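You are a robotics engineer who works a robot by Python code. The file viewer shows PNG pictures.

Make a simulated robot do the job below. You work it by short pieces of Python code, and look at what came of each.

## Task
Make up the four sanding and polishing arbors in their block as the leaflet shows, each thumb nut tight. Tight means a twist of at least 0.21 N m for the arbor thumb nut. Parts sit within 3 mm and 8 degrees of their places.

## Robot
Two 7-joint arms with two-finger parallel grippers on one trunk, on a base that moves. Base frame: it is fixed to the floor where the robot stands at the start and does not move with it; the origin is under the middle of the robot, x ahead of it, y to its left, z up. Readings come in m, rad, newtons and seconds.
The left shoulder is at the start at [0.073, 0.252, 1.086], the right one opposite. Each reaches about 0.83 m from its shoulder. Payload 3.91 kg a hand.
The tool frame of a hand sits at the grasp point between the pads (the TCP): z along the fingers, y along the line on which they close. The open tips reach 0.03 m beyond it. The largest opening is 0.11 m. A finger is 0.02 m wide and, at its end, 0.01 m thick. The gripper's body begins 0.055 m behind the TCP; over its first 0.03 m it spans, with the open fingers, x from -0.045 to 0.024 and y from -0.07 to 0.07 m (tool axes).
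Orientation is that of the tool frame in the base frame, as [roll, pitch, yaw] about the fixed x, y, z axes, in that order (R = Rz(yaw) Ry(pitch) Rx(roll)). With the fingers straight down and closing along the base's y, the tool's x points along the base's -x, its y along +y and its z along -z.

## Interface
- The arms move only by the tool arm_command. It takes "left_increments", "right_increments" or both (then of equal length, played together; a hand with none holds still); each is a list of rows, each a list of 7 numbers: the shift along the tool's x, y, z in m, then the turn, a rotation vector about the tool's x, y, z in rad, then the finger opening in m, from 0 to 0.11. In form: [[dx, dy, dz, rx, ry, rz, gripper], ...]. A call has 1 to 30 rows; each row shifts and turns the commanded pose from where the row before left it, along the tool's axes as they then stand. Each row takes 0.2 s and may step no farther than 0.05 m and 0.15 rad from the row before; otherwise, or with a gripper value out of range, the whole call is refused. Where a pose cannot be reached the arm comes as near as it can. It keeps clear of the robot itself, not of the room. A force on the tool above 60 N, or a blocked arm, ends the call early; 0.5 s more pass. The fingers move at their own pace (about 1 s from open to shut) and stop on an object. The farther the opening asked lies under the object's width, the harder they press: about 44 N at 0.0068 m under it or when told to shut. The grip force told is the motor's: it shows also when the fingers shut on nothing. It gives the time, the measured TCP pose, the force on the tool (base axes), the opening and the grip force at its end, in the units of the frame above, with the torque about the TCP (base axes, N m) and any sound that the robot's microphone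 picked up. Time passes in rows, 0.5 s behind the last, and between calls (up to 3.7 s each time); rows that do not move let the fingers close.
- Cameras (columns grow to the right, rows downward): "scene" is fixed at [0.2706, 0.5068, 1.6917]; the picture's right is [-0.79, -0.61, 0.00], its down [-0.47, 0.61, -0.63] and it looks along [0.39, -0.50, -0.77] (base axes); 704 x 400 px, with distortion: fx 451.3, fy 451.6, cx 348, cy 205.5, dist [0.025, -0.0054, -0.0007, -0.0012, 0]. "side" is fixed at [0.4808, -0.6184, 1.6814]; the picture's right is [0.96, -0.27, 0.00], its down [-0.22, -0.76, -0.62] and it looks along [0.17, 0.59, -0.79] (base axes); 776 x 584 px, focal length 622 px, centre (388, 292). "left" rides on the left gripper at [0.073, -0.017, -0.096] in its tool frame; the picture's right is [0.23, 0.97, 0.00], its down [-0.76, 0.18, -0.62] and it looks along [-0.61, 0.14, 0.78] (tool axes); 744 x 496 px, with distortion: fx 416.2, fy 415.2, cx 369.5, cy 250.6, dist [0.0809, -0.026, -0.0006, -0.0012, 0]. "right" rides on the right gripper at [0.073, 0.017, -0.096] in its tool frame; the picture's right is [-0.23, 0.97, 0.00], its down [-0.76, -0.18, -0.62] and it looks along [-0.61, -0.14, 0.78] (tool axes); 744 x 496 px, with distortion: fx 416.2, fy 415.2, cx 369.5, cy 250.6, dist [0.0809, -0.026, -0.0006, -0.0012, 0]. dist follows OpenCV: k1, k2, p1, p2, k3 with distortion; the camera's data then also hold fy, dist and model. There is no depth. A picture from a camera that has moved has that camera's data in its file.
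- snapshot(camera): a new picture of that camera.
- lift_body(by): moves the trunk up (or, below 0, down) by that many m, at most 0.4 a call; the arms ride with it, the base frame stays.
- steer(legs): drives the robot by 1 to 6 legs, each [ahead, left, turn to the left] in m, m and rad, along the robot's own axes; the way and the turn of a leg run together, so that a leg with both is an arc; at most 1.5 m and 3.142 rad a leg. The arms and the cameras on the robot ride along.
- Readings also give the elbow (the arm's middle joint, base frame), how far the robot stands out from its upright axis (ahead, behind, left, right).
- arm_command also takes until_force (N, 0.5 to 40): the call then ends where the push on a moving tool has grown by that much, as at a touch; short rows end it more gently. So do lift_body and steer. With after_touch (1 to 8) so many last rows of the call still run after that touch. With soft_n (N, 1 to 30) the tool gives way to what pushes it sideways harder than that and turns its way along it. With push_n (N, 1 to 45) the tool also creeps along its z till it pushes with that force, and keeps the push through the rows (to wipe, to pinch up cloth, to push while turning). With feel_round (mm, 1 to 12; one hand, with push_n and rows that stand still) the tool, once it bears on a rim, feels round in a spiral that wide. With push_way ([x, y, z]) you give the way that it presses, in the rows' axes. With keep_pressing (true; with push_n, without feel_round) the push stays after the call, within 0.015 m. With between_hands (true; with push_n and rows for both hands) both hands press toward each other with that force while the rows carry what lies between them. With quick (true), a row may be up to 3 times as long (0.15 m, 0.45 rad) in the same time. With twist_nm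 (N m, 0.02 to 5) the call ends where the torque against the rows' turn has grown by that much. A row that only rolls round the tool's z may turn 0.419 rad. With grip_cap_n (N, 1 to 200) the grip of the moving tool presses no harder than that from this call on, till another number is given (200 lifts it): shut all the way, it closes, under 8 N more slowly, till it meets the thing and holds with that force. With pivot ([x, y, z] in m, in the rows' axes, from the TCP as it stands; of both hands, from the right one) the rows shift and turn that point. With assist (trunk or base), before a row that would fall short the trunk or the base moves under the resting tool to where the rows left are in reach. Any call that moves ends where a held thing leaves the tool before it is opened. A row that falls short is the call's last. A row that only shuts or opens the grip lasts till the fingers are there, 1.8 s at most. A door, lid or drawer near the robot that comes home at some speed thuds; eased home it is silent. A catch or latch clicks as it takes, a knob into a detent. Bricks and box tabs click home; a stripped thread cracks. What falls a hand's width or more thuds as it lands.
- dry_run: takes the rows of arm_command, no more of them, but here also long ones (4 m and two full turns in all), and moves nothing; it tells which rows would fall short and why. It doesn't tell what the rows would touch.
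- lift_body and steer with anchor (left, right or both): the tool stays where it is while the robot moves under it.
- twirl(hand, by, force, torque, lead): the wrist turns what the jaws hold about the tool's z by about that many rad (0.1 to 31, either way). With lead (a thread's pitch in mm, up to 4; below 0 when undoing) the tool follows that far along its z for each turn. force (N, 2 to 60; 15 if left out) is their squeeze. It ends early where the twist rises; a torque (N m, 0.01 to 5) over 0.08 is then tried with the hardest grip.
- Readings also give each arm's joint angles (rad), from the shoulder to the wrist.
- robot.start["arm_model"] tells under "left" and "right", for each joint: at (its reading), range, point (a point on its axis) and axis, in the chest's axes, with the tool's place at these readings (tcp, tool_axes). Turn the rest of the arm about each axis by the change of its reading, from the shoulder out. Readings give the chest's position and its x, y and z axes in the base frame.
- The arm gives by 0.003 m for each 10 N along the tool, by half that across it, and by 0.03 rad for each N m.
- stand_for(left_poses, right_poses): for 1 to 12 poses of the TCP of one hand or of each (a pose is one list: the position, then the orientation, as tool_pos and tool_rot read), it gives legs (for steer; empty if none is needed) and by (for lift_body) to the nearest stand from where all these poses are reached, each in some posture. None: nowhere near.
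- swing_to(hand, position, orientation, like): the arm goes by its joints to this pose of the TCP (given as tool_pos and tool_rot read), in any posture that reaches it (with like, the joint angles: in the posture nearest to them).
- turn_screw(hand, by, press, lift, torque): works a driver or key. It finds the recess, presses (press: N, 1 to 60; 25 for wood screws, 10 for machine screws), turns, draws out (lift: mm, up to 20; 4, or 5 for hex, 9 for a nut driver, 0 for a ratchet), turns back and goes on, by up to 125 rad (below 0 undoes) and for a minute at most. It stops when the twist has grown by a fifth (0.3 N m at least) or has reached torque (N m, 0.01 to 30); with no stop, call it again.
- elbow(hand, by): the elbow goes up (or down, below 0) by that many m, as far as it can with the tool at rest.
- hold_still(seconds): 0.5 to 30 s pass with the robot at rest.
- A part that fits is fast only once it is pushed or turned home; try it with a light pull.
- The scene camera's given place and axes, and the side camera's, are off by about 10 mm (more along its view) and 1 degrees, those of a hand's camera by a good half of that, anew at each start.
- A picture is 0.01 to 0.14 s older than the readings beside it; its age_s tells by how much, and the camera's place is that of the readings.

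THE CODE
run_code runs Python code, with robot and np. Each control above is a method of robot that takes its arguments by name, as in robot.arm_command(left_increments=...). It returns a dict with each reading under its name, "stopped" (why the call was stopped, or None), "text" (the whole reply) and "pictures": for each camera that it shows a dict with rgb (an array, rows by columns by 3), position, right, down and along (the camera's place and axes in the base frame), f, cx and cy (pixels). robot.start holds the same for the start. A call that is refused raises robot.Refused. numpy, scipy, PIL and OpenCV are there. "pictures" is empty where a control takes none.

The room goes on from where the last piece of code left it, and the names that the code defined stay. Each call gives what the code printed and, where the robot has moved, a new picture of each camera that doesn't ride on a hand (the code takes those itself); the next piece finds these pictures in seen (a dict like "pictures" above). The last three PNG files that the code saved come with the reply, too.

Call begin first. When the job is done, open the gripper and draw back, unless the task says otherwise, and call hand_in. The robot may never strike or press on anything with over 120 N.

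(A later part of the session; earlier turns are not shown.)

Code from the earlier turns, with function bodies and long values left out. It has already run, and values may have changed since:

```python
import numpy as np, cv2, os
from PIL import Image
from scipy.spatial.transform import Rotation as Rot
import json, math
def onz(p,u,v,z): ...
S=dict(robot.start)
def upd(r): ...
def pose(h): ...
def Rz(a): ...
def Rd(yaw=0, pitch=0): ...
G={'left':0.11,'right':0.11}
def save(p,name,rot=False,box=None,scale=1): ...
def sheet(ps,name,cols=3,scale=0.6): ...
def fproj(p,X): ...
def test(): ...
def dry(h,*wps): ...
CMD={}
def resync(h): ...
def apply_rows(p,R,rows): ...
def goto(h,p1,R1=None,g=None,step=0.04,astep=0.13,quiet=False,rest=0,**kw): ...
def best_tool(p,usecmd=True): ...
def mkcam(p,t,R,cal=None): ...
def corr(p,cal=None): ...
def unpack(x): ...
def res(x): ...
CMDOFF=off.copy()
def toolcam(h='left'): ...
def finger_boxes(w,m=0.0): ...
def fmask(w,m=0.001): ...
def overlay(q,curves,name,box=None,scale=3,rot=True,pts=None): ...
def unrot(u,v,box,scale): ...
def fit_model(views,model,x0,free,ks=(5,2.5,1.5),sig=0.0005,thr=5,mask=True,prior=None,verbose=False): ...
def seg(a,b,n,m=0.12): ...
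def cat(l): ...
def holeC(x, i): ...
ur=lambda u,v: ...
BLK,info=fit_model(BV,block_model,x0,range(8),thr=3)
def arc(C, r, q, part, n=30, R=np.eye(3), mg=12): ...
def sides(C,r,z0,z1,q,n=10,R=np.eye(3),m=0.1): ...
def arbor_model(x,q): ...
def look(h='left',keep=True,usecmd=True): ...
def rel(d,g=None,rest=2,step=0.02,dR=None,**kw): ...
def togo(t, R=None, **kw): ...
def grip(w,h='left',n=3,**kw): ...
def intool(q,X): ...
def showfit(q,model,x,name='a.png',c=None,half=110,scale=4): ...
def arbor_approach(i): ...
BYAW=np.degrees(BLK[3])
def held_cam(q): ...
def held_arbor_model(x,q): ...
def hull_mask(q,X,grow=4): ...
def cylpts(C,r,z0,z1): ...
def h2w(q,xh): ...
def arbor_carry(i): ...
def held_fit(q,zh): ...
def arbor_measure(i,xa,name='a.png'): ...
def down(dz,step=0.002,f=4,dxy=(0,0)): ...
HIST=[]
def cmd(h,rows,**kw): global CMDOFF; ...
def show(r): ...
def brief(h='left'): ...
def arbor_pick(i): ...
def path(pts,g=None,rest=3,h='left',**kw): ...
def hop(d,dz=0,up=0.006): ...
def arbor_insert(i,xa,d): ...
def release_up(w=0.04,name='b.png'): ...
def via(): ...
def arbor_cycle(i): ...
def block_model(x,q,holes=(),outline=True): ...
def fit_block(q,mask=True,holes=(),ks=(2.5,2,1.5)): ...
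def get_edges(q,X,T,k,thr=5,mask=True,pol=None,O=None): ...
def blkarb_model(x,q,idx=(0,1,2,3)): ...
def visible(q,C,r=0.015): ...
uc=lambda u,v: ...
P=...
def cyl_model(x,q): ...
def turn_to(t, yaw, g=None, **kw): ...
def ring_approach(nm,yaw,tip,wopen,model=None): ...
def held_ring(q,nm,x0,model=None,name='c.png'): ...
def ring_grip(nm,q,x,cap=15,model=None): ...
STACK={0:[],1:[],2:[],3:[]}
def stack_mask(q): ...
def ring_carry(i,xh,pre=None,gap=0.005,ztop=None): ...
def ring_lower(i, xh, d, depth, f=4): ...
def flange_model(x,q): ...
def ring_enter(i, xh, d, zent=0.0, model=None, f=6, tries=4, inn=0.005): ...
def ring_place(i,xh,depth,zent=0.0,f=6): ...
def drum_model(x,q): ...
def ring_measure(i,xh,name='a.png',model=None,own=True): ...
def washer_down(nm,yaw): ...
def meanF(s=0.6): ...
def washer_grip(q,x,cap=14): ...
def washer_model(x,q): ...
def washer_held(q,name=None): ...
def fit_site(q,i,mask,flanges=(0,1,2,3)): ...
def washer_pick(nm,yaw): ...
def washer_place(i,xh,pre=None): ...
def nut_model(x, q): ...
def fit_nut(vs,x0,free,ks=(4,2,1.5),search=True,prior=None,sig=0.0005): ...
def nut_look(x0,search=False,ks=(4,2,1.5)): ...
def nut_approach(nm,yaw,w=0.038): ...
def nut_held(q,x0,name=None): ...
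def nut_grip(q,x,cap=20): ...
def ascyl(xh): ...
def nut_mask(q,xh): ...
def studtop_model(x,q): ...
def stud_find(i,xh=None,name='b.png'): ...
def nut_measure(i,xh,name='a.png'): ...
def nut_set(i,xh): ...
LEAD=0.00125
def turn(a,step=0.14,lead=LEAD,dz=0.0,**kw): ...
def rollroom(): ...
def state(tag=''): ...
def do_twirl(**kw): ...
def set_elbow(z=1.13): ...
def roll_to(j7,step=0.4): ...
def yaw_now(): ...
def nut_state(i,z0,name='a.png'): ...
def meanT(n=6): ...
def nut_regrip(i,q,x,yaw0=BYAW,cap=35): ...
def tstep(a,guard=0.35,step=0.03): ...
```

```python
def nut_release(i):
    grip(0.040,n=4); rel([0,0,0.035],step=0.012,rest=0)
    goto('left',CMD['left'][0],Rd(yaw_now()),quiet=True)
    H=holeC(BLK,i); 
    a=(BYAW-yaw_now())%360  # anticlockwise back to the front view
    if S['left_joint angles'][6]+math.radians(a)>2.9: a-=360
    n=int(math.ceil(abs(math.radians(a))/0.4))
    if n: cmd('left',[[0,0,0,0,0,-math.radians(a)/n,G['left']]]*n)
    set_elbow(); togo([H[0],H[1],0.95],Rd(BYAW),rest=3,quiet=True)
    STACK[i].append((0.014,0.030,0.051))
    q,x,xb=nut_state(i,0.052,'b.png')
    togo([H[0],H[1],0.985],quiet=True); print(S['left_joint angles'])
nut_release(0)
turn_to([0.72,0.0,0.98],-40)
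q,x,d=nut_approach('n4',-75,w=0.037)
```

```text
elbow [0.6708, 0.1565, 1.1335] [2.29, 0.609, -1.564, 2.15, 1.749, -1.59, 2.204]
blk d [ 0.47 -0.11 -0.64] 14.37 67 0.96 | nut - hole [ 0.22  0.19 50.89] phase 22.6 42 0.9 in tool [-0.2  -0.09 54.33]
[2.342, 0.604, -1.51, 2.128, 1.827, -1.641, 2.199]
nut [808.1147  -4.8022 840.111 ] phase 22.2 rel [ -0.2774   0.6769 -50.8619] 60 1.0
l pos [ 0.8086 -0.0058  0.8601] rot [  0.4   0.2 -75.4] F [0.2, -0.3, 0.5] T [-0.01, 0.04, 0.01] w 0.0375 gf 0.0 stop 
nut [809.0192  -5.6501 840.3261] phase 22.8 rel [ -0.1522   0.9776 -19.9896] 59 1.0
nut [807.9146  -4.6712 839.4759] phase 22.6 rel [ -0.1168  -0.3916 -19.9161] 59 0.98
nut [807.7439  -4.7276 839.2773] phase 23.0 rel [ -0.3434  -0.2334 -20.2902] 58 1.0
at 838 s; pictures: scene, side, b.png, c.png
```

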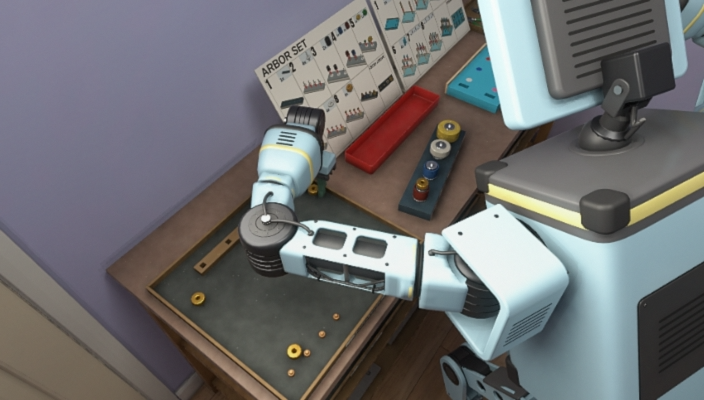

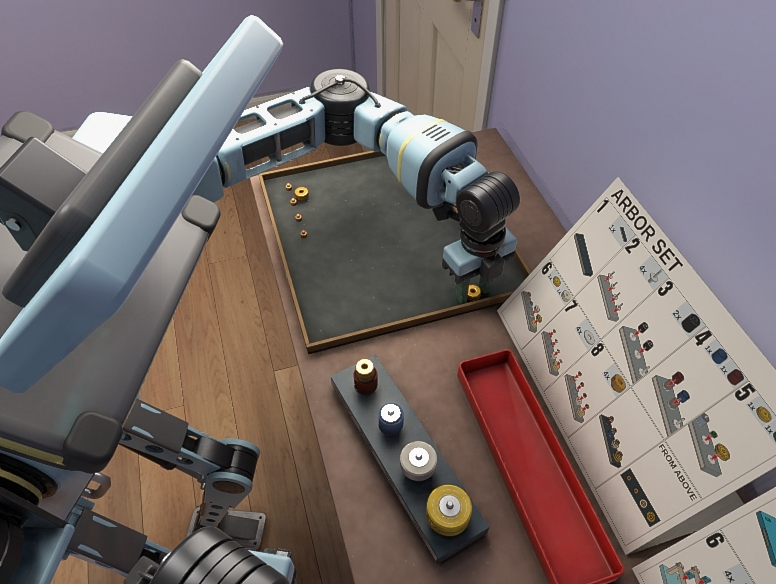

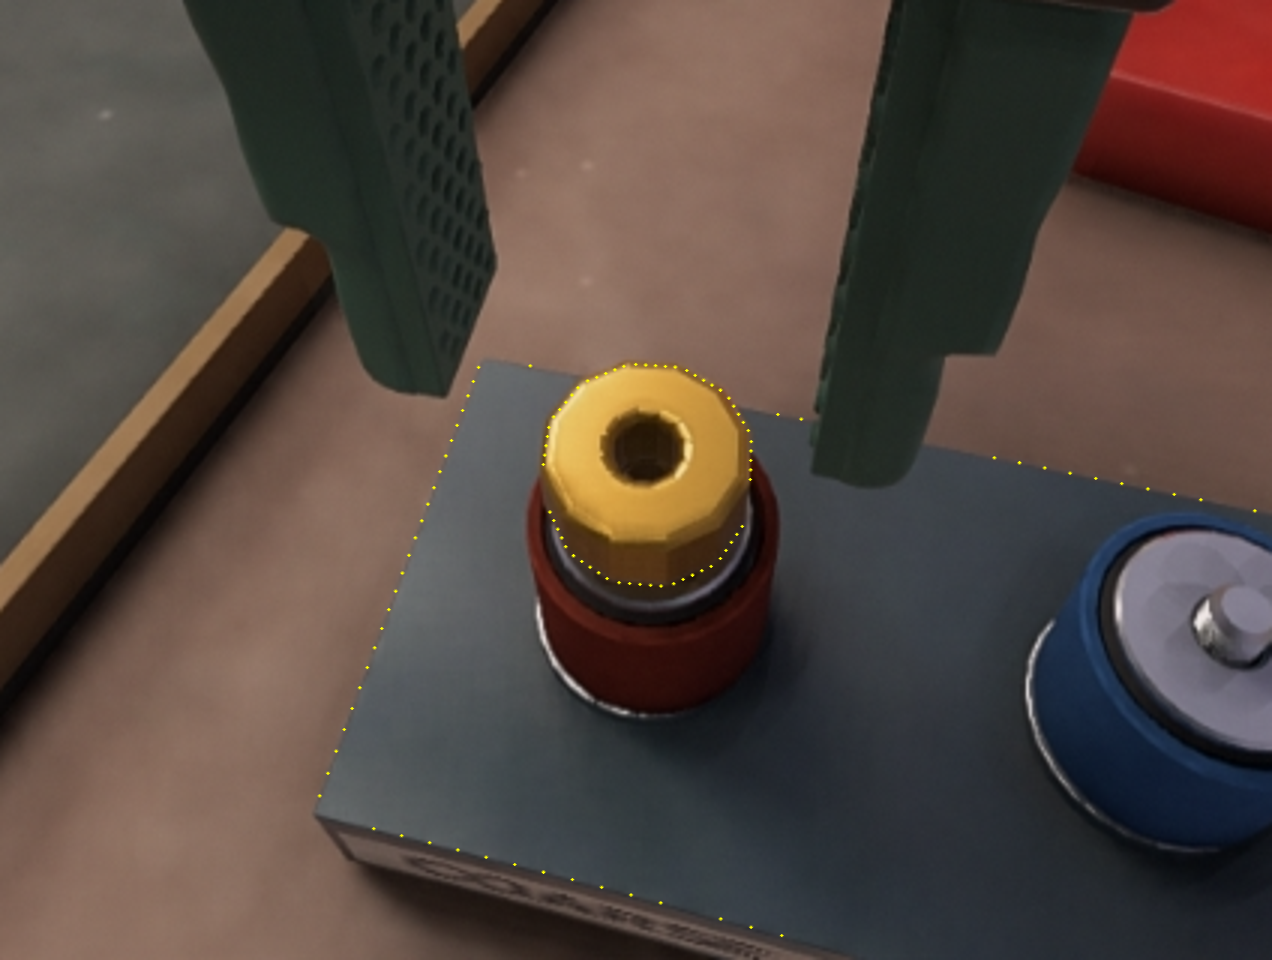

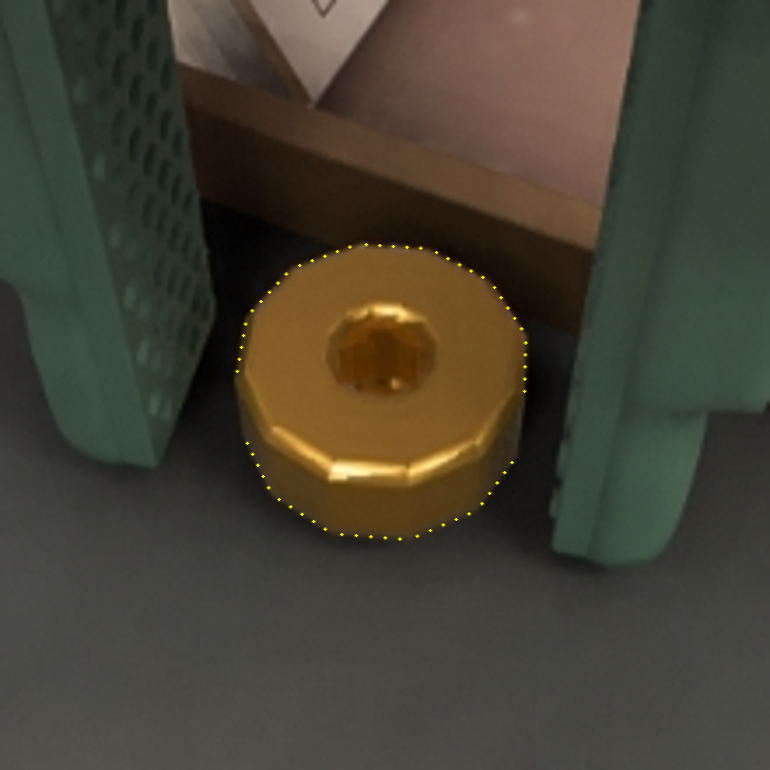

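```python
def fix_tilt(n=12):
    e=np.mean([h[1] for h in HIST[-n:]],0); print('rot err deg',np.degrees(e))
    y=yaw_now(); CMD['left']=(CMD['left'][0],Rot.from_rotvec(e).as_matrix()@CMD['left'][1])
    goto('left',CMD['left'][0],Rd(y),quiet=True); HIST.clear()
XN=nut_grip(q,x); fix_tilt()
ring_carry(1,ascyl(XN),pre=(0.74,0.0,-60),gap=0.036); stud_find(1,XN)
d=nut_set(1,XN); print(rollroom(),S['left_joint angles'])
```

```text
l pos [ 0.8083 -0.0056  0.86  ] rot [  0.5   0.1 -75.4] F [0.5, -1.2, 0.3] T [0.01, 0.01, -0.01] w 0.027 gf 16.8 stop 
l pos [ 0.8068 -0.0056  0.8805] rot [  0.5   0.1 -75.4] F [-0.5, 0.1, -1.1] T [0.02, 0.02, 0.01] w 0.027 gf 16.9 stop 
held nut [  0.2457   0.4227 -20.2873] phase 8.3 39 0.87
rot err deg [ 0.3445 -0.2019 -0.4018]
l pos [ 0.6016 -0.2145  0.9639] rot [-0.2 -0.1 14.2] F [-0.4, 0.0, -0.6] T [-0.04, -0.01, 0.03] w 0.027 gf 16.7 stop 
blk d [-0.47 -1.05 -0.31] 68 0.97 stud off [-0.2745  0.417   0.    ] 29 0.83
blk d [-0.48 -1.14 -0.24] 14.37 68 0.97 | studtop-nutbottom [ -1.11   0.61 -37.22]
blk d [-0.5  -0.9  -0.09] 14.34 65 0.85 | studtop-nutbottom [ 0.23 -0.31 -2.57]
l pos [ 0.6021 -0.2121  0.9229] rot [-0.2 -0.1 14.2] F [0.5, 0.4, 0.6] T [0.02, 0.0, -0.01] w 0.0269 gf 17.2 stop stopped in row 17 (left hand): the force on the tool changed by as much as 
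blk d [-0.08 -0.62 -0.77] 14.4 59 0.92 | studtop-nutbottom [ 0.14 -0.15  2.75]
[5.061, -0.873] [2.206, 0.41, -1.578, 1.901, 1.658, -1.569, 2.157]
at 856 s; pictures: scene, side, c.png, b.png, a.png
```

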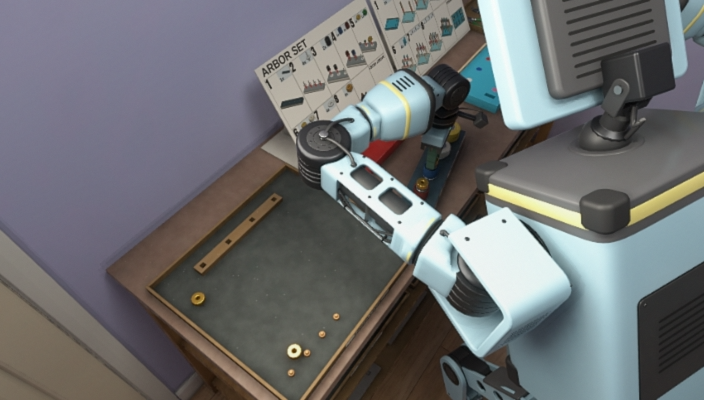

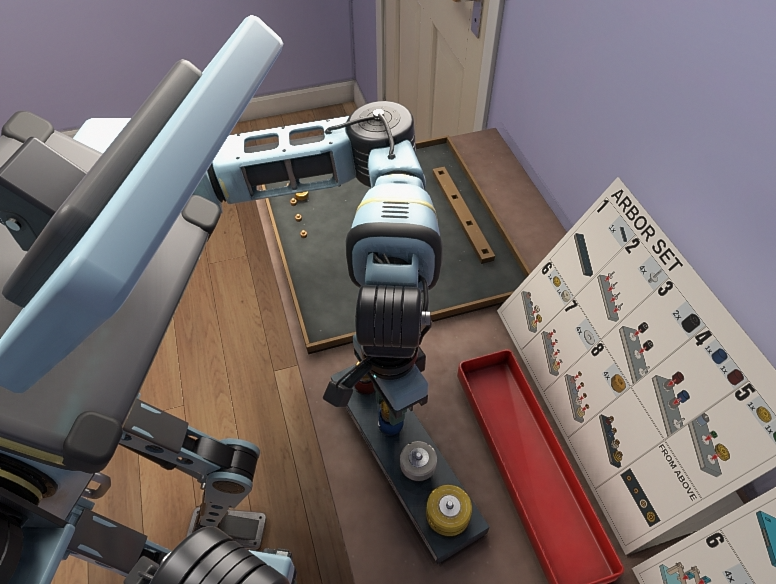

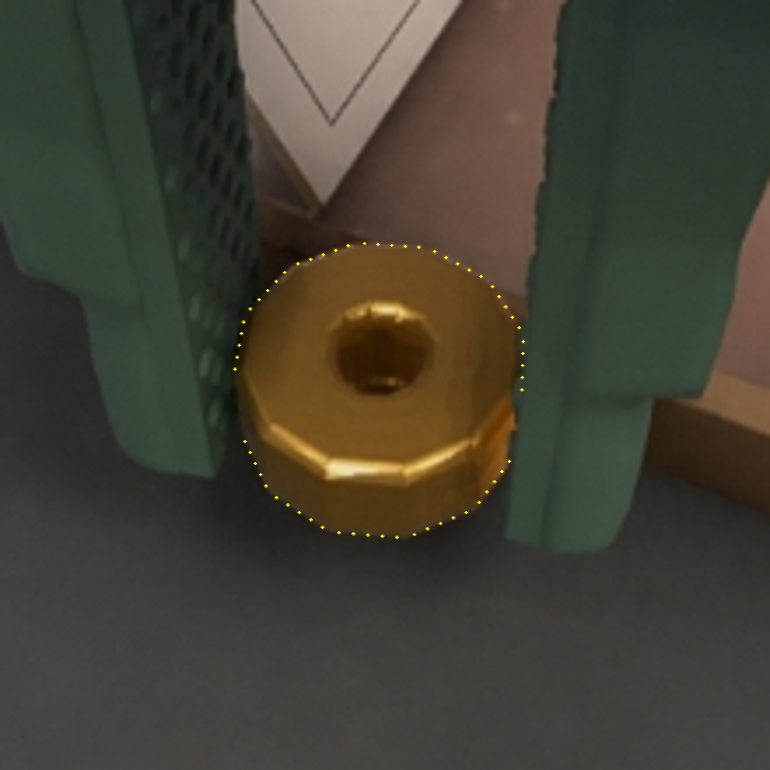

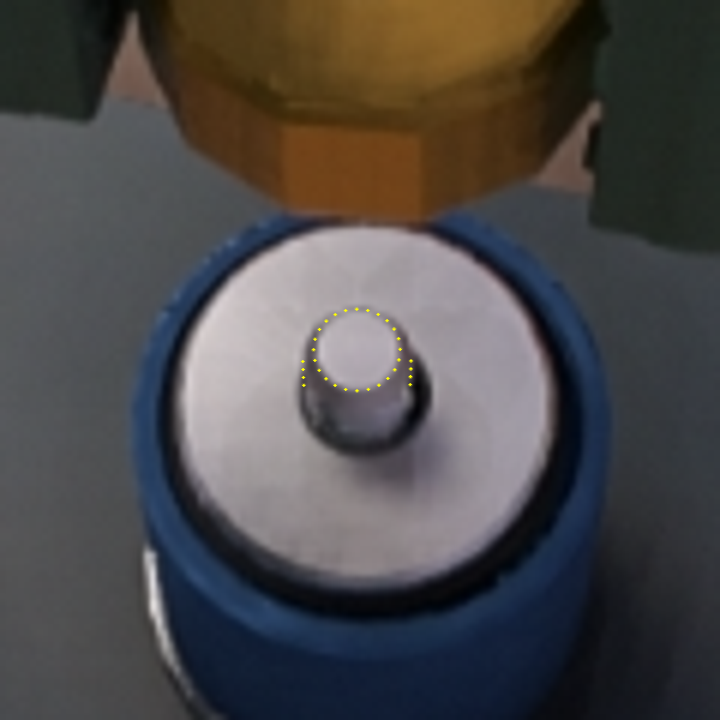

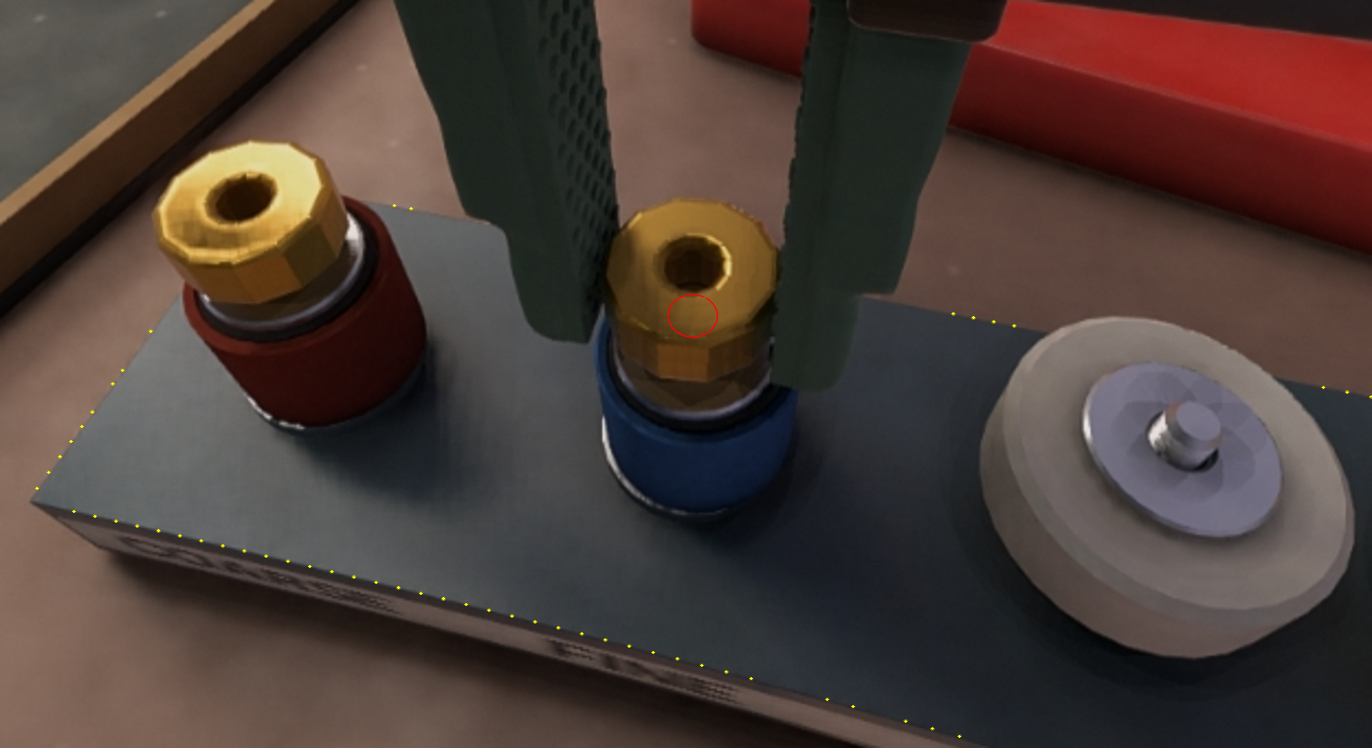

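```python
def first_stroke(i,xh):
    rel([0,0,-0.0012],rest=1); state('press')
    tot=0; a=S['left_joint angles'][6]+2.7
    for k in range(3):
        r=turn(a/3,twist_nm=0.15,dz=0.0001); state('fwd '+(r['stopped'] or ''))
        if r['stopped']: return None
        tot+=a/3
    q0=look(); rel([0,0,0.003],step=0.001,rest=2); state('pull'); q1=look()
    rel([0,0,-0.003],step=0.001,rest=2); state('back down')
    sheet([np.array(Image.fromarray(p['rgb']).crop((220,20,520,300)))[::-1,::-1] for p in(q0,q1)],'a.png',2,2.5)
    return tot
TOT=first_stroke(1,XN); print(TOT,S['left_elbow'])
```

```text
press z 0.9229 cmdz 0.9217 yaw 14.2 F [-0.3, -0.7, 2.7] T [0.05, 0.02, 0.02] j7 2.157 w 0.0269
fwd  z 0.9238 cmdz 0.9213 yaw -78.5 F [2.1, 2.3, 3.1] T [0.06, -0.1, 0.02] j7 0.541 w 0.0269
fwd  z 0.9222 cmdz 0.9209 yaw -171.2 F [1.7, 1.7, 3.2] T [0.11, -0.01, 0.03] j7 -1.075 w 0.0269
fwd  z 0.9217 cmdz 0.9204 yaw 96.2 F [0.3, -0.1, 0.3] T [0.03, 0.01, -0.01] j7 -2.693 w 0.0269
pull z 0.9251 cmdz 0.9234 yaw 96.2 F [-1.0, -0.7, -1.9] T [0.03, 0.03, 0.0] j7 -2.693 w 0.0269
back down z 0.9237 cmdz 0.9209 yaw 96.2 F [0.1, 0.1, 0.2] T [0.03, -0.03, 0.01] j7 -2.691 w 0.0269
4.857 [0.6775, 0.0839, 1.0883]
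at 871 s; pictures: scene, side, a.png
```

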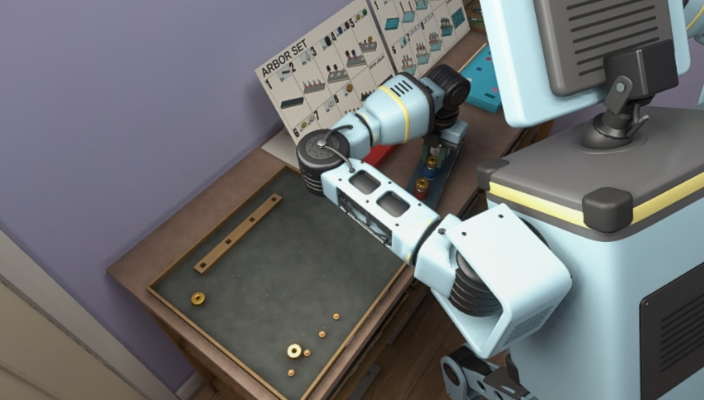

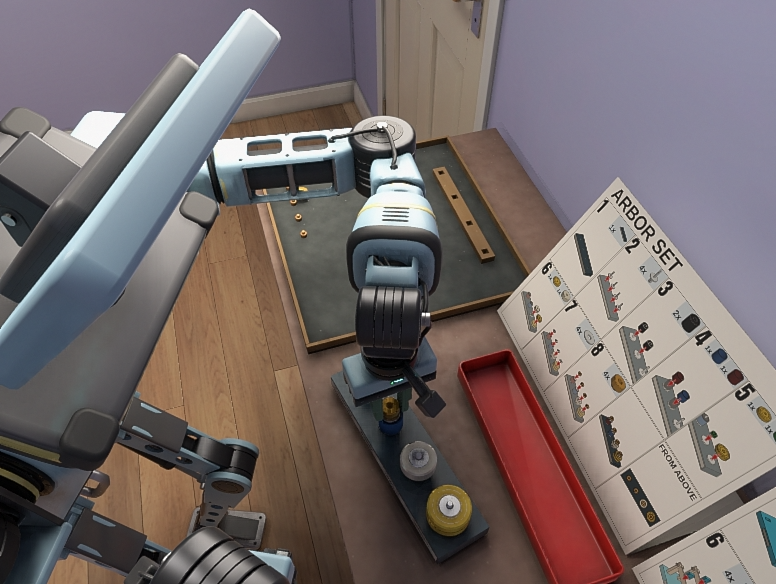

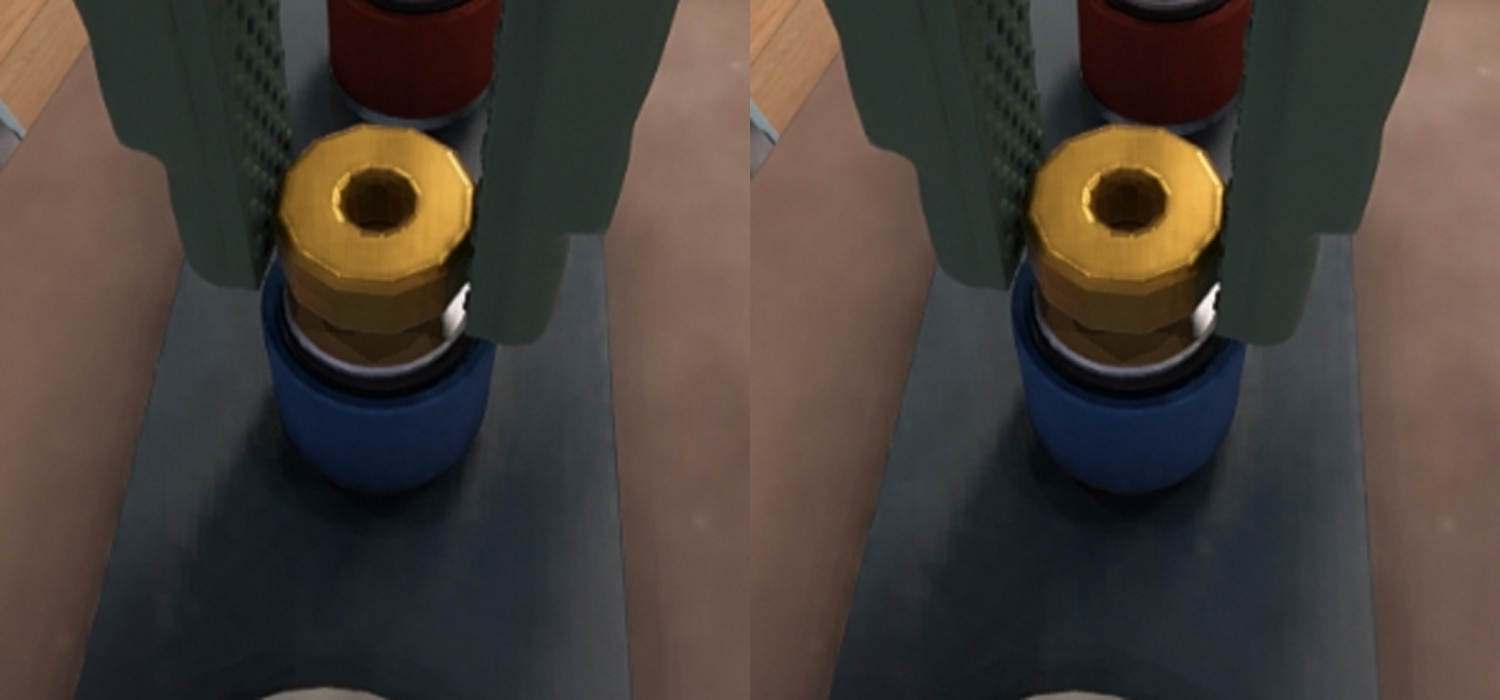

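```python
def back_stroke(deg=300,up=0.0004,cap=30):
    grip(0.037,n=3); a=math.radians(deg); n=int(math.ceil(a/0.35))
    cmd('left',[[0,0,0,0,0,-a/n,0.037]]*n+[[0,0,-up,0,0,0,0.037]]+[[0,0,0,0,0,0,0.037]])
    if S['left_elbow'][2]<1.07: set_elbow(1.12)
    grip(0.0,grip_cap_n=cap,n=6)
def run_down(i,tot,phase=0,maxn=5):
    for s_ in range(maxn):
        room=math.degrees(2.8-S['left_joint angles'][6]); deg=math.floor((room-phase)/30)*30+phase; phase=0
        back_stroke(deg); state('regrip')
        a=S['left_joint angles'][6]+2.6
        for k in range(4):
            j0=S['left_joint angles'][6]
            r=turn(a/4,step=0.12,twist_nm=0.13,dz=0.0001); tot+=j0-S['left_joint angles'][6]
            print('   tot %.2f'%tot,'T',S['left_torque'],'F',S['left_wrist_force'],(r['stopped'] or '')[:60])
            if r['stopped'] or S['left_torque'][2]>0.11: return tot,True
    return tot,False
TOT,hit=run_down(1,TOT,phase=8.3); print(TOT,hit,S['left_elbow']); q,x,xb=nut_state(1,0.052)
```

```text
regrip z 0.924 cmdz 0.9213 yaw 44.7 F [-0.2, -0.6, -0.3] T [0.02, -0.02, 0.0] j7 2.688 w 0.0265
   tot 6.18 T [0.1, 0.02, 0.02] F [-0.8, 1.6, 1.2] 
   tot 7.50 T [0.16, -0.14, 0.03] F [2.0, 1.3, -0.7] 
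   tot 8.83 T [0.13, -0.17, 0.04] F [2.4, 2.3, -0.5] 
   tot 10.14 T [0.2, -0.17, 0.02] F [2.0, 1.9, 0.4] 
regrip z 0.9236 cmdz 0.9203 yaw 41.6 F [0.6, 0.3, -0.8] T [0.05, -0.02, 0.01] j7 2.639 w 0.0266
   tot 11.46 T [0.17, 0.02, 0.03] F [-0.3, 2.9, -0.6] 
   tot 12.77 T [0.1, -0.15, 0.04] F [1.8, 1.5, -0.4] 
   tot 14.08 T [0.05, -0.08, 0.04] F [2.6, 1.3, -0.8] 
   tot 15.39 T [0.16, -0.08, 0.03] F [1.2, 2.0, -0.6] 
regrip z 0.924 cmdz 0.9192 yaw 41.5 F [0.1, 0.0, -0.1] T [0.04, 0.01, -0.01] j7 2.635 w 0.0263
   tot 16.69 T [0.14, -0.15, 0.03] F [2.3, 1.1, 0.4] 
   tot 18.00 T [0.09, -0.1, 0.01] F [1.7, 1.5, -0.8] 
   tot 19.32 T [0.13, -0.12, 0.01] F [1.3, 0.9, 0.1] 
   tot 20.62 T [0.1, -0.1, 0.0] F [0.8, 0.7, -0.2] 
regrip z 0.9238 cmdz 0.9182 yaw 41.5 F [0.5, 0.2, 0.3] T [-0.01, -0.02, -0.01] j7 2.639 w 0.0266
   tot 21.94 T [0.14, 0.1, 0.04] F [-1.7, 1.6, 0.1] 
   tot 23.24 T [0.12, -0.08, 0.01] F [0.8, 1.0, 0.6] 
   tot 24.55 T [0.11, 0.01, 0.07] F [1.4, 1.6, -0.2] 
   tot 25.77 T [0.03, -0.01, 0.03] F [-0.1, -0.3, 0.2] stopped in row 11 (left hand): the torque grew by the amount
25.769999999999996 True [0.6742, 0.088, 1.0761]
blk d [-0.63 -0.97  0.02] 14.27 45 0.98 | nut - hole [-0.82  0.43 53.42] phase 18.1 37 0.97 in tool [-0.82  0.33 24.79]
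at 942 s; pictures: scene, side, a.png
```

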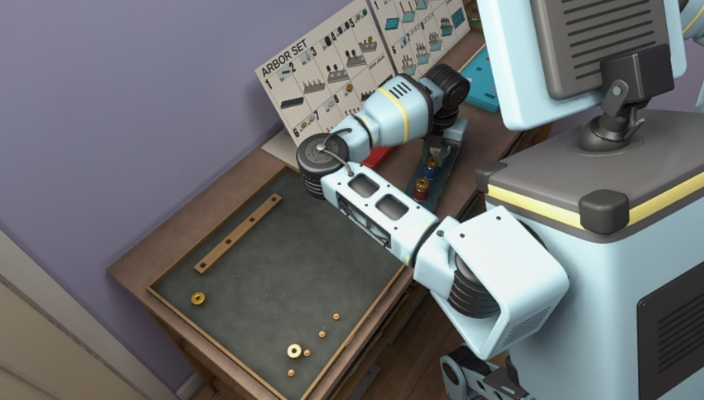

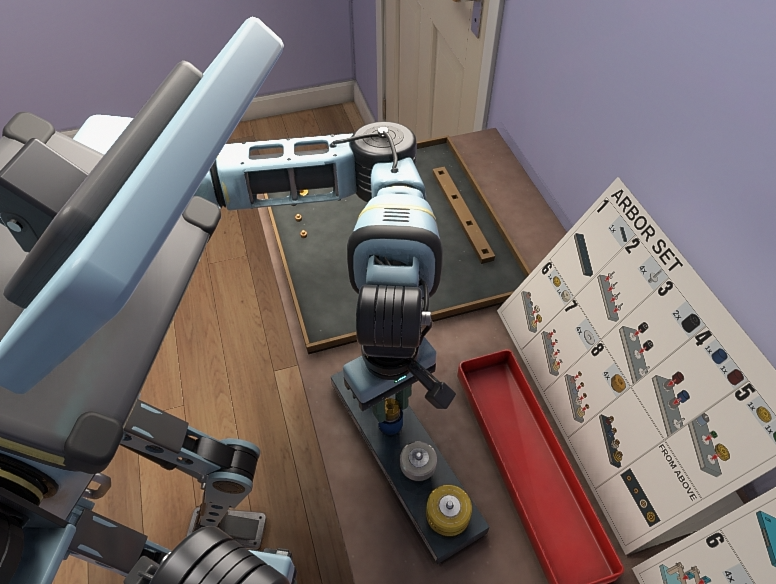

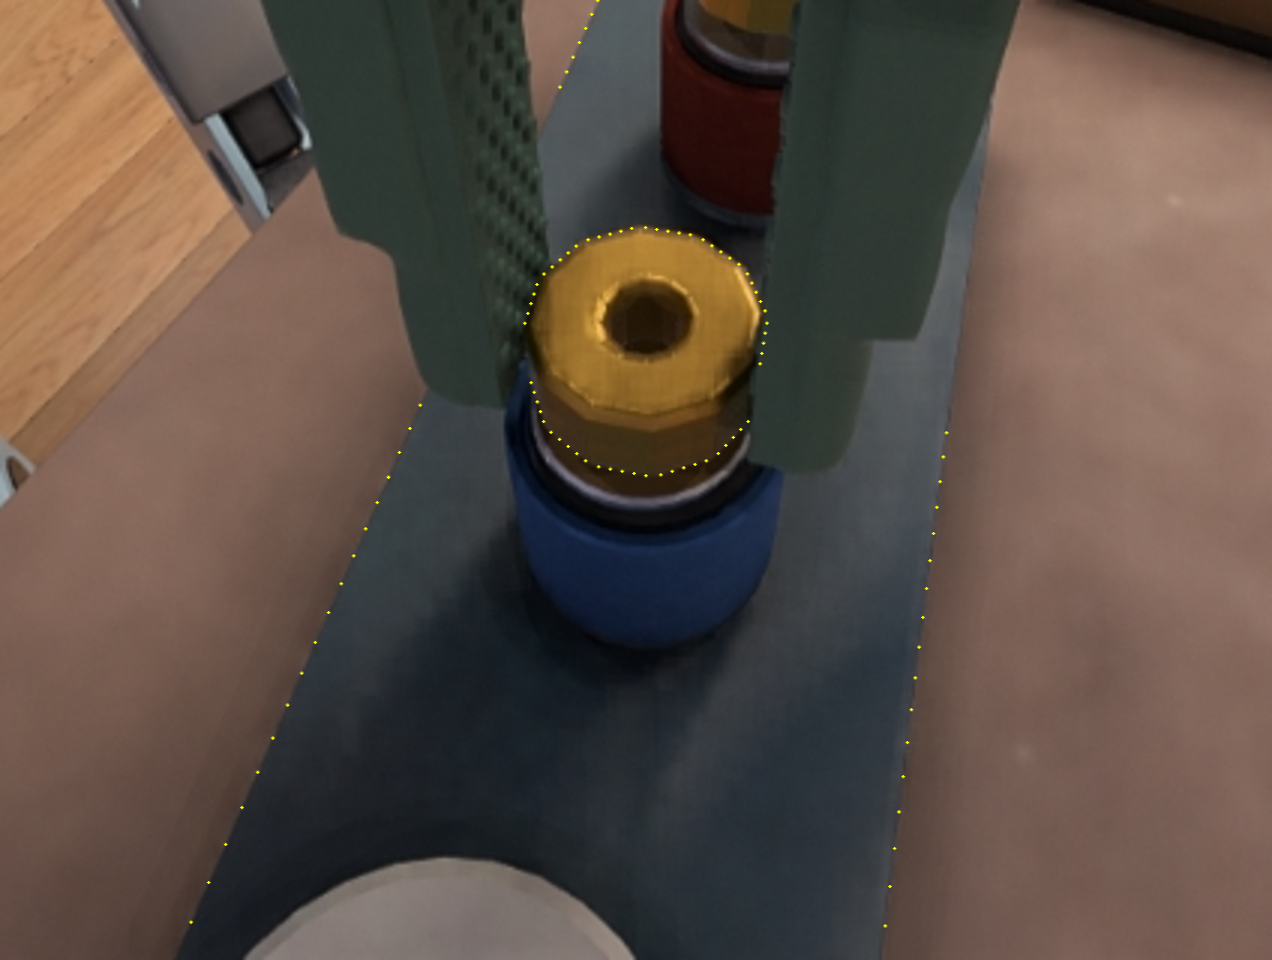

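```python
def reseat(i,lift=0.012):
    grip(0.040,n=4); rel([0,0,lift],step=0.006,rest=0)
    goto('left',CMD['left'][0],Rd(yaw_now()),quiet=True)
    a=(BYAW-yaw_now())%360
    if S['left_joint angles'][6]+math.radians(a)>2.9: a-=360
    n=int(math.ceil(abs(math.radians(a))/0.35))
    if n: cmd('left',[[0,0,0,0,0,-math.radians(a)/n,G['left']]]*n)
    set_elbow(); H=holeC(BLK,i); togo([H[0],H[1],0.935],Rd(BYAW),rest=3)
    q,x,xb=nut_state(i,0.052,None)
    return nut_regrip(i,q,x)
def tighten(i,maxn=22):
    for k in range(maxn):
        if S['left_joint angles'][6]<-2.6: print('wrist end'); break
        T,st=tstep(0.2,guard=0.3)
        if (T[0]>0.33 and T[1]>0.25) or T[0]>0.39 or st: break
    return nut_state(i,0.052)
q,x=reseat(1); meanT(3); tighten(1)
```

```text
l pos [ 0.6021 -0.2118  0.9347] rot [-0.5 -0.6 14. ] F [-0.6, -0.1, 0.1] T [0.02, 0.0, -0.01] w 0.0402 gf 0.1 stop 
blk d [ 0.35 -1.45 -0.01] 14.4 61 0.89 | nut - hole [ 0.34  1.04 50.67] phase 19.4 48 0.83 in tool [-0.04 -0.31 38.84]
blk d [ 0.11 -0.57  0.15] 14.38 57 0.88 | nut - hole [ 0.43  1.01 50.61] phase 20.6 46 0.83 in tool [ 0.01  1.52 19.39]
blk d [-0.24 -1.01 -0.17] 14.34 57 0.86 | nut - hole [ 0.38  1.73 50.12] phase 19.6 46 0.8 in tool [ 0.02  1.59 20.19]
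l pos [ 0.6022 -0.2121  0.9152] rot [-0.5 -0.3 19.3] F [-0.9, 0.2, 0.0] T [-0.01, -0.03, -0.02] w 0.0264 gf 32.5 stop 
  Tz [ 0.   -0.01 -0.05] mean T [ 0.023 -0.003 -0.02 ] F [-0.3  0.7  0.1] j7 2.248 w 0.0264 32.1
  j7 2.054 Tz [0.24, 0.18, 0.13] 0.183 F [-0.6, 1.4, -0.6] w 0.0264 
  j7 1.848 Tz [0.3, 0.15, 0.17] 0.207 F [-2.7, 2.2, 0.9] w 0.0264 
  j7 1.655 Tz [0.3, 0.21, 0.21] 0.24 F [0.6, 0.3, -0.1] w 0.0264 
  j7 1.45 Tz [0.34, 0.28, 0.16] 0.26 F [-1.2, 1.0, 0.1] w 0.0264 
blk d [-0.02 -0.1  -0.13] 14.32 65 0.82 | nut - hole [-0.06  0.14 52.25] phase 5.5 26 0.96 in tool [ 0.66  0.3  18.68]
at 969 s; pictures: scene, side, a.png
```

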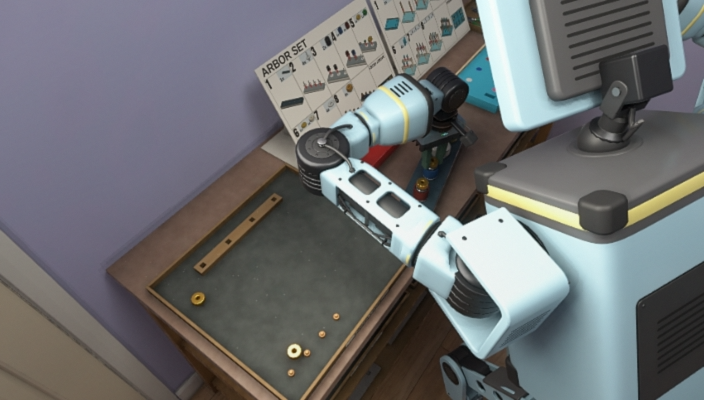

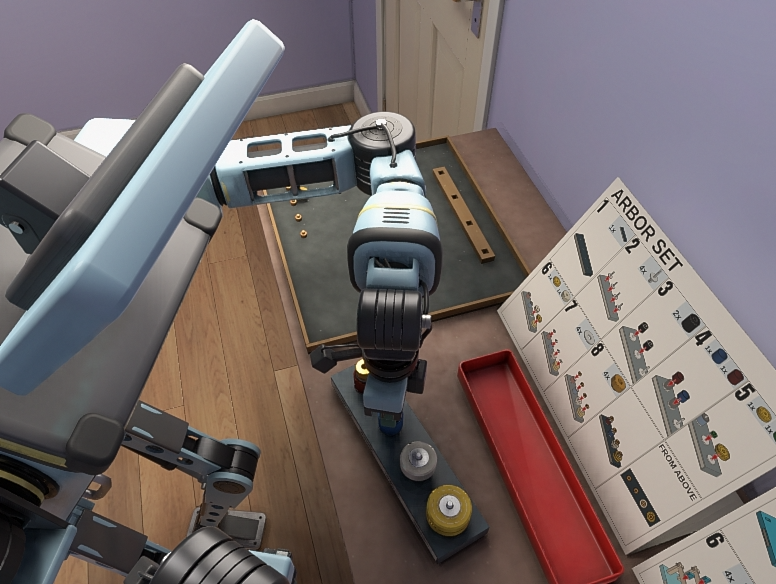

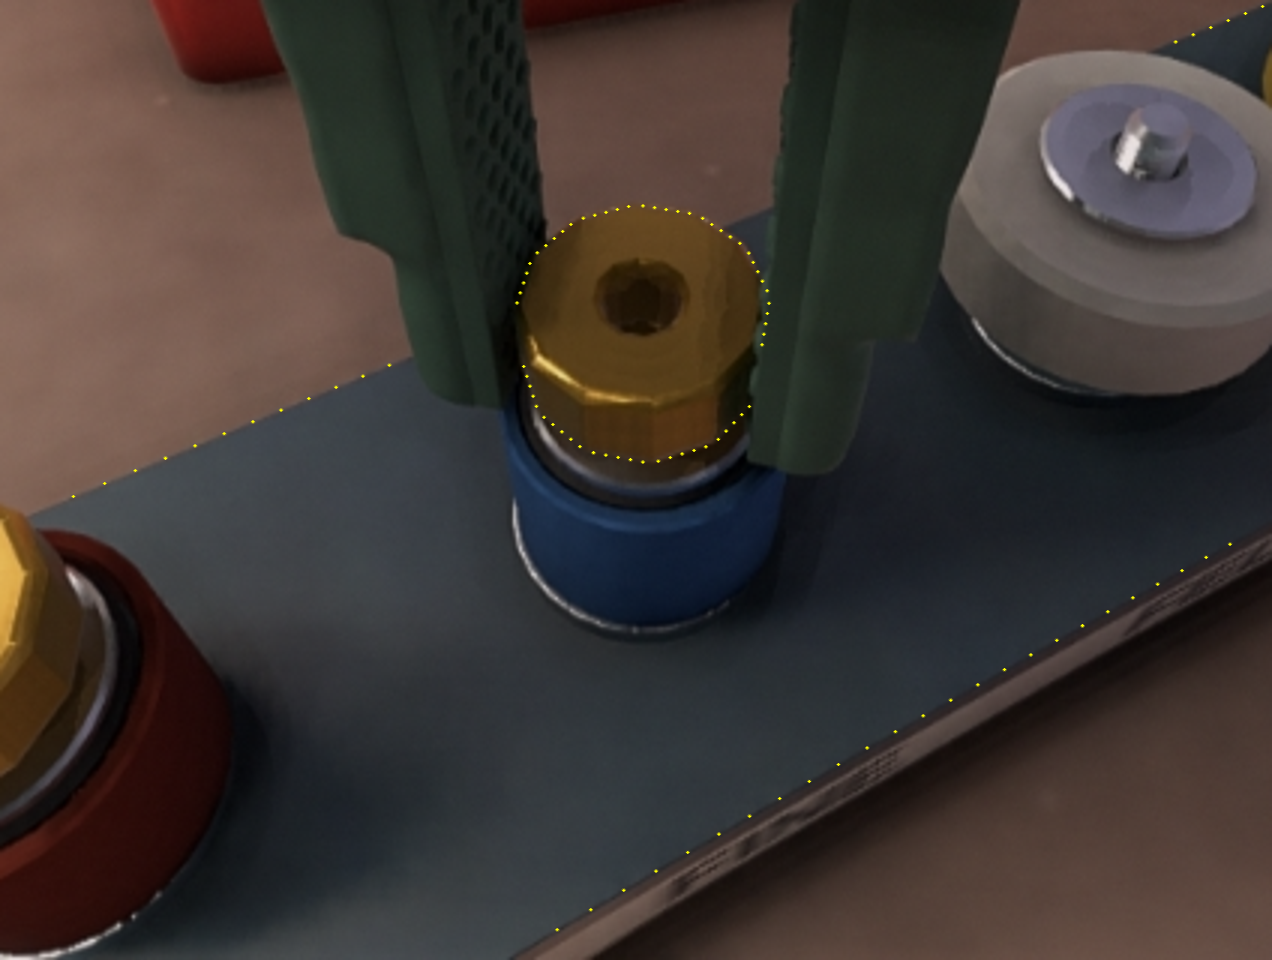

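```python
def turn(a,step=0.14,lead=LEAD,dz=0.0,**kw):
    n=int(math.ceil(abs(a)/step)); rows=[[0,0,lead*a/n/(2*np.pi)+dz/n,0,0,a/n,G['left']]]*n
    return cmd('left',rows,**kw)
tstep(0.15,guard=0.3)
def sync():
    t,R=pose('left'); CMD['left']=(t-CMDOFF,R); HIST.clear()
grip(0.040,n=4); sync(); nut_release(1); via(); 
goto('left',[0.68,0.2,0.98],Rd(10),quiet=True); fix_tilt(5)
goto('left',[0.60,0.31,0.94],Rd(10),rest=3,g=0.11); q=look(); save(q,'a.png',rot=True,box=(60,0,684,340),scale=2)
```

```text
j7 1.309 Tz [0.42, 0.26, 0.21] 0.297 F [-1.2, 0.2, 0.7] w 0.0264 
blk d [-0.38 -0.25  0.05] 14.4 66 0.89 | nut - hole [-0.04  0.1  51.8 ] phase 24.4 42 0.88 in tool [ 1.14 -0.53 52.  ]
[2.274, 0.405, -1.503, 1.866, 1.754, -1.653, 2.14]
rot err deg [-0.173  -0.2144 -0.1781]
l pos [0.6004 0.308  0.9382] rot [0.2 0.1 9.9] F [-0.5, 0.3, -0.3] T [0.01, 0.01, 0.01] w 0.1097 gf 0.2 stop
at 983 s; pictures: scene, side, b.png, a.png
```

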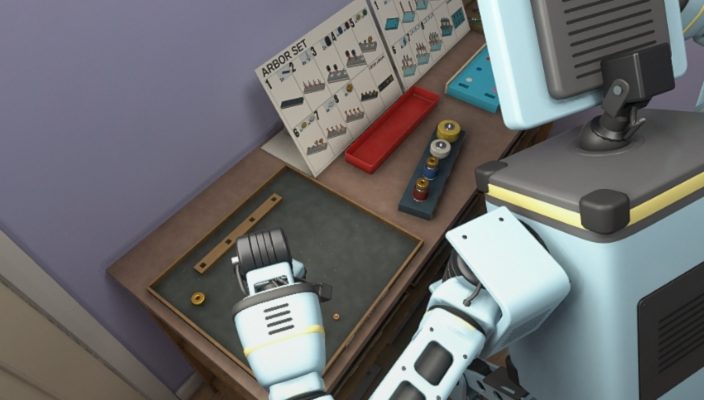

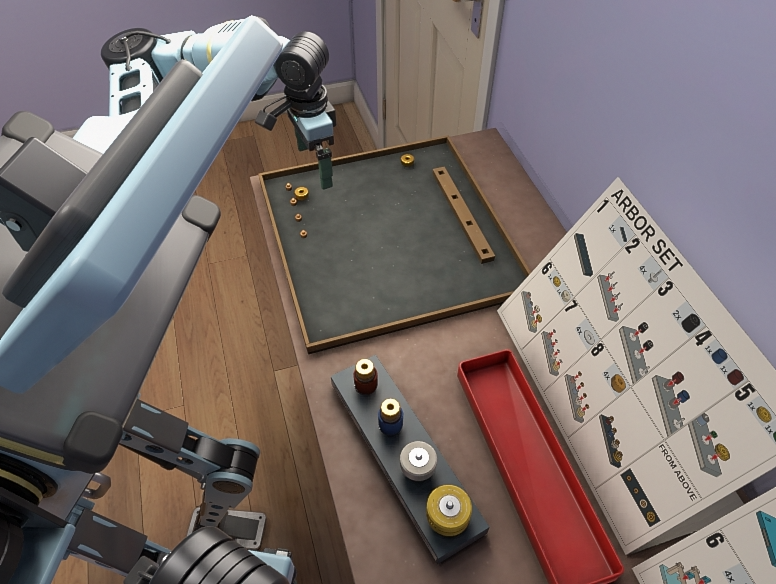

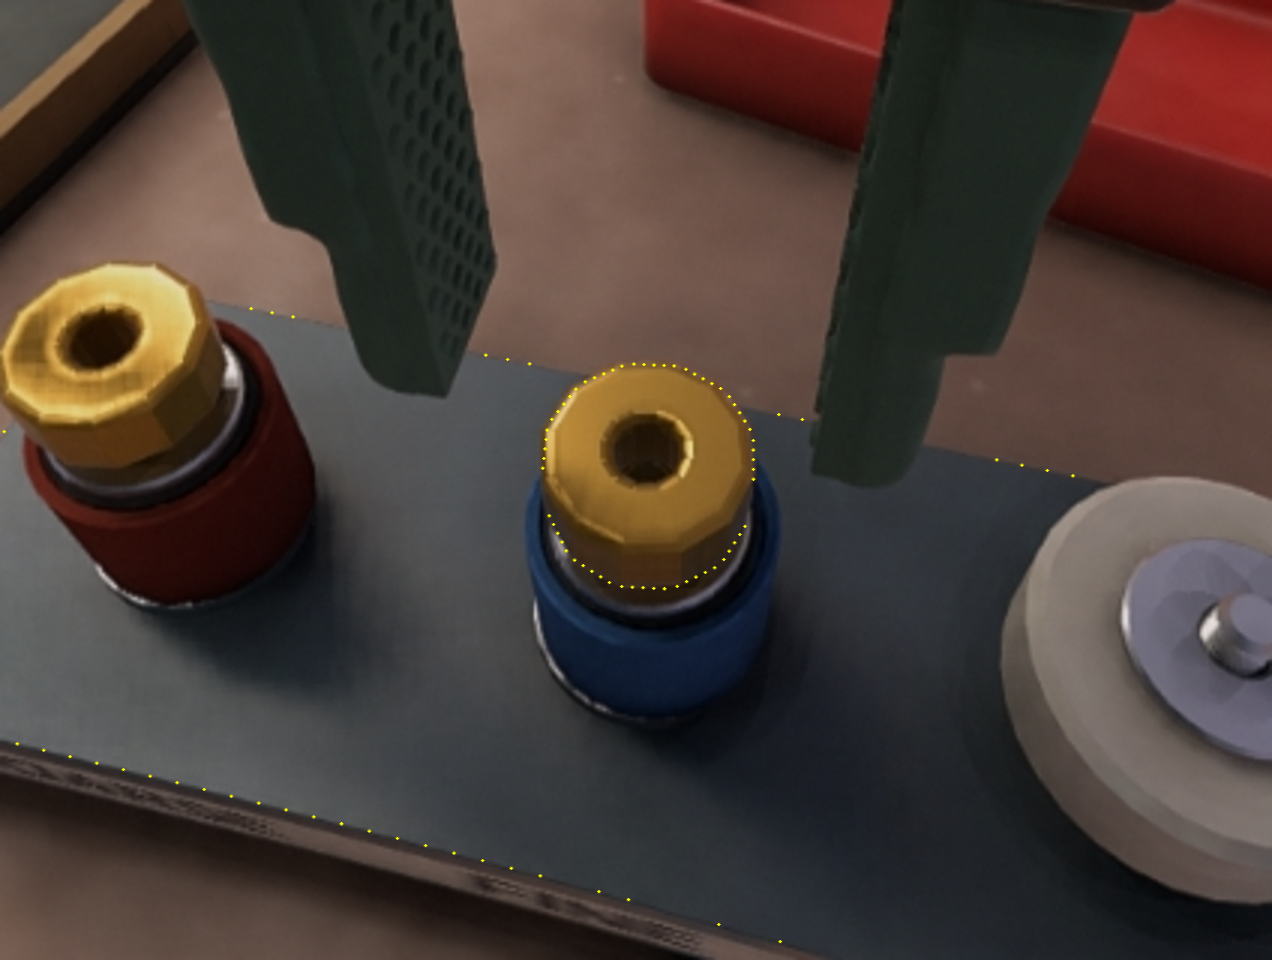

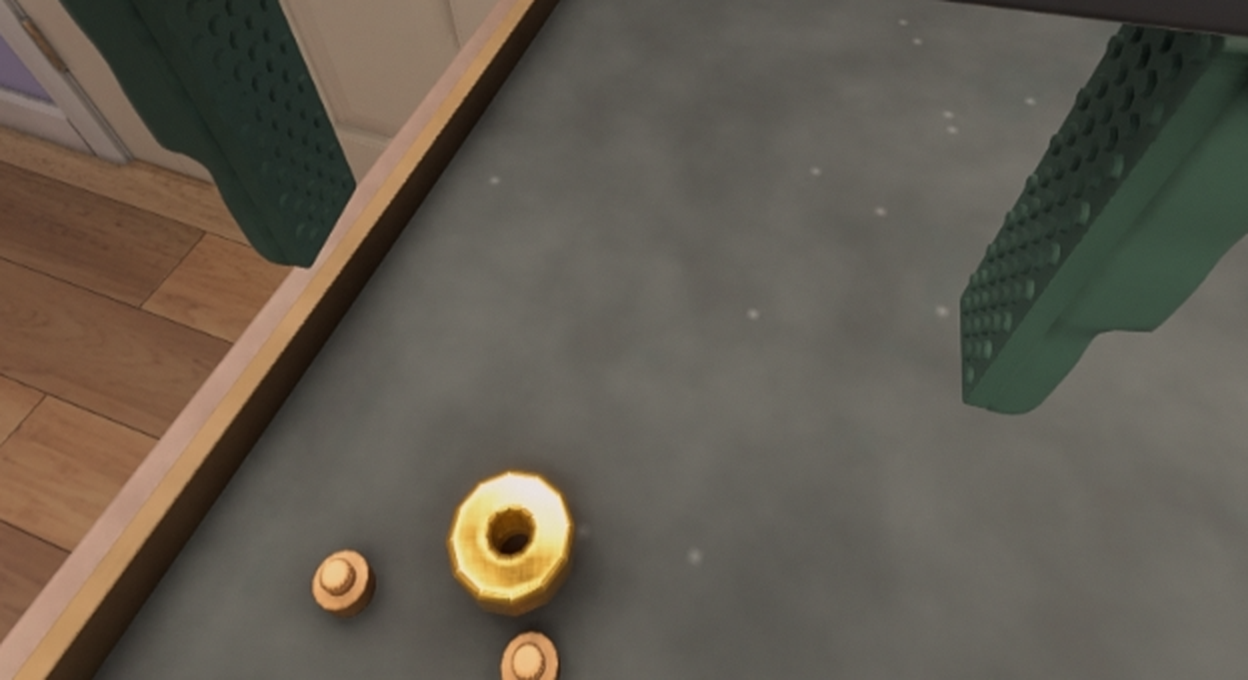

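```python
bx=(60,0,684,340)
pg=[onz(q,*unrot(342,578,bx,2),0.834),onz(q,*unrot(530,664,bx,2),0.834)]; print(pg)
x,info=fit_nut([q],P['n1'],[0,1,6],ks=(5,3,1.5)); print(x[:3],np.degrees(x[6])%30,info['n'],info['inl']); P['n1']=x
def clear(yaw,w=0.037):
    R=Rz(yaw)[:2,:2]; out=[]
    for p in pg:
        u=R.T@(p[:2]-x[:2]); dx=max(abs(u[0])-0.01,0); dy=max(0.0135-abs(u[1]),abs(u[1])-w/2-0.01,0); out.append(math.hypot(dx,dy)-0.007)
    return np.round(np.array(out)*1000,1)
for k in range(-3,4): y=np.degrees(x[6])%30+30*k; print(round(y,1),clear(y))
```

```text
[array([0.5486, 0.3549, 0.834 ]), array([0.5502, 0.3096, 0.834 ])]
[0.5691 0.3237 0.8404] 28.267335417893435 31 0.6129032258064516
-61.7 [22. -7.]
-31.7 [16.8 -7. ]
-1.7 [4.6 1.5]
28.3 [1.7 9.7]
58.3 [0.9 5.9]
88.3 [13.6 -2.3]
118.3 [22. -7.]
at 983 s; pictures: none, as the robot has not moved
```

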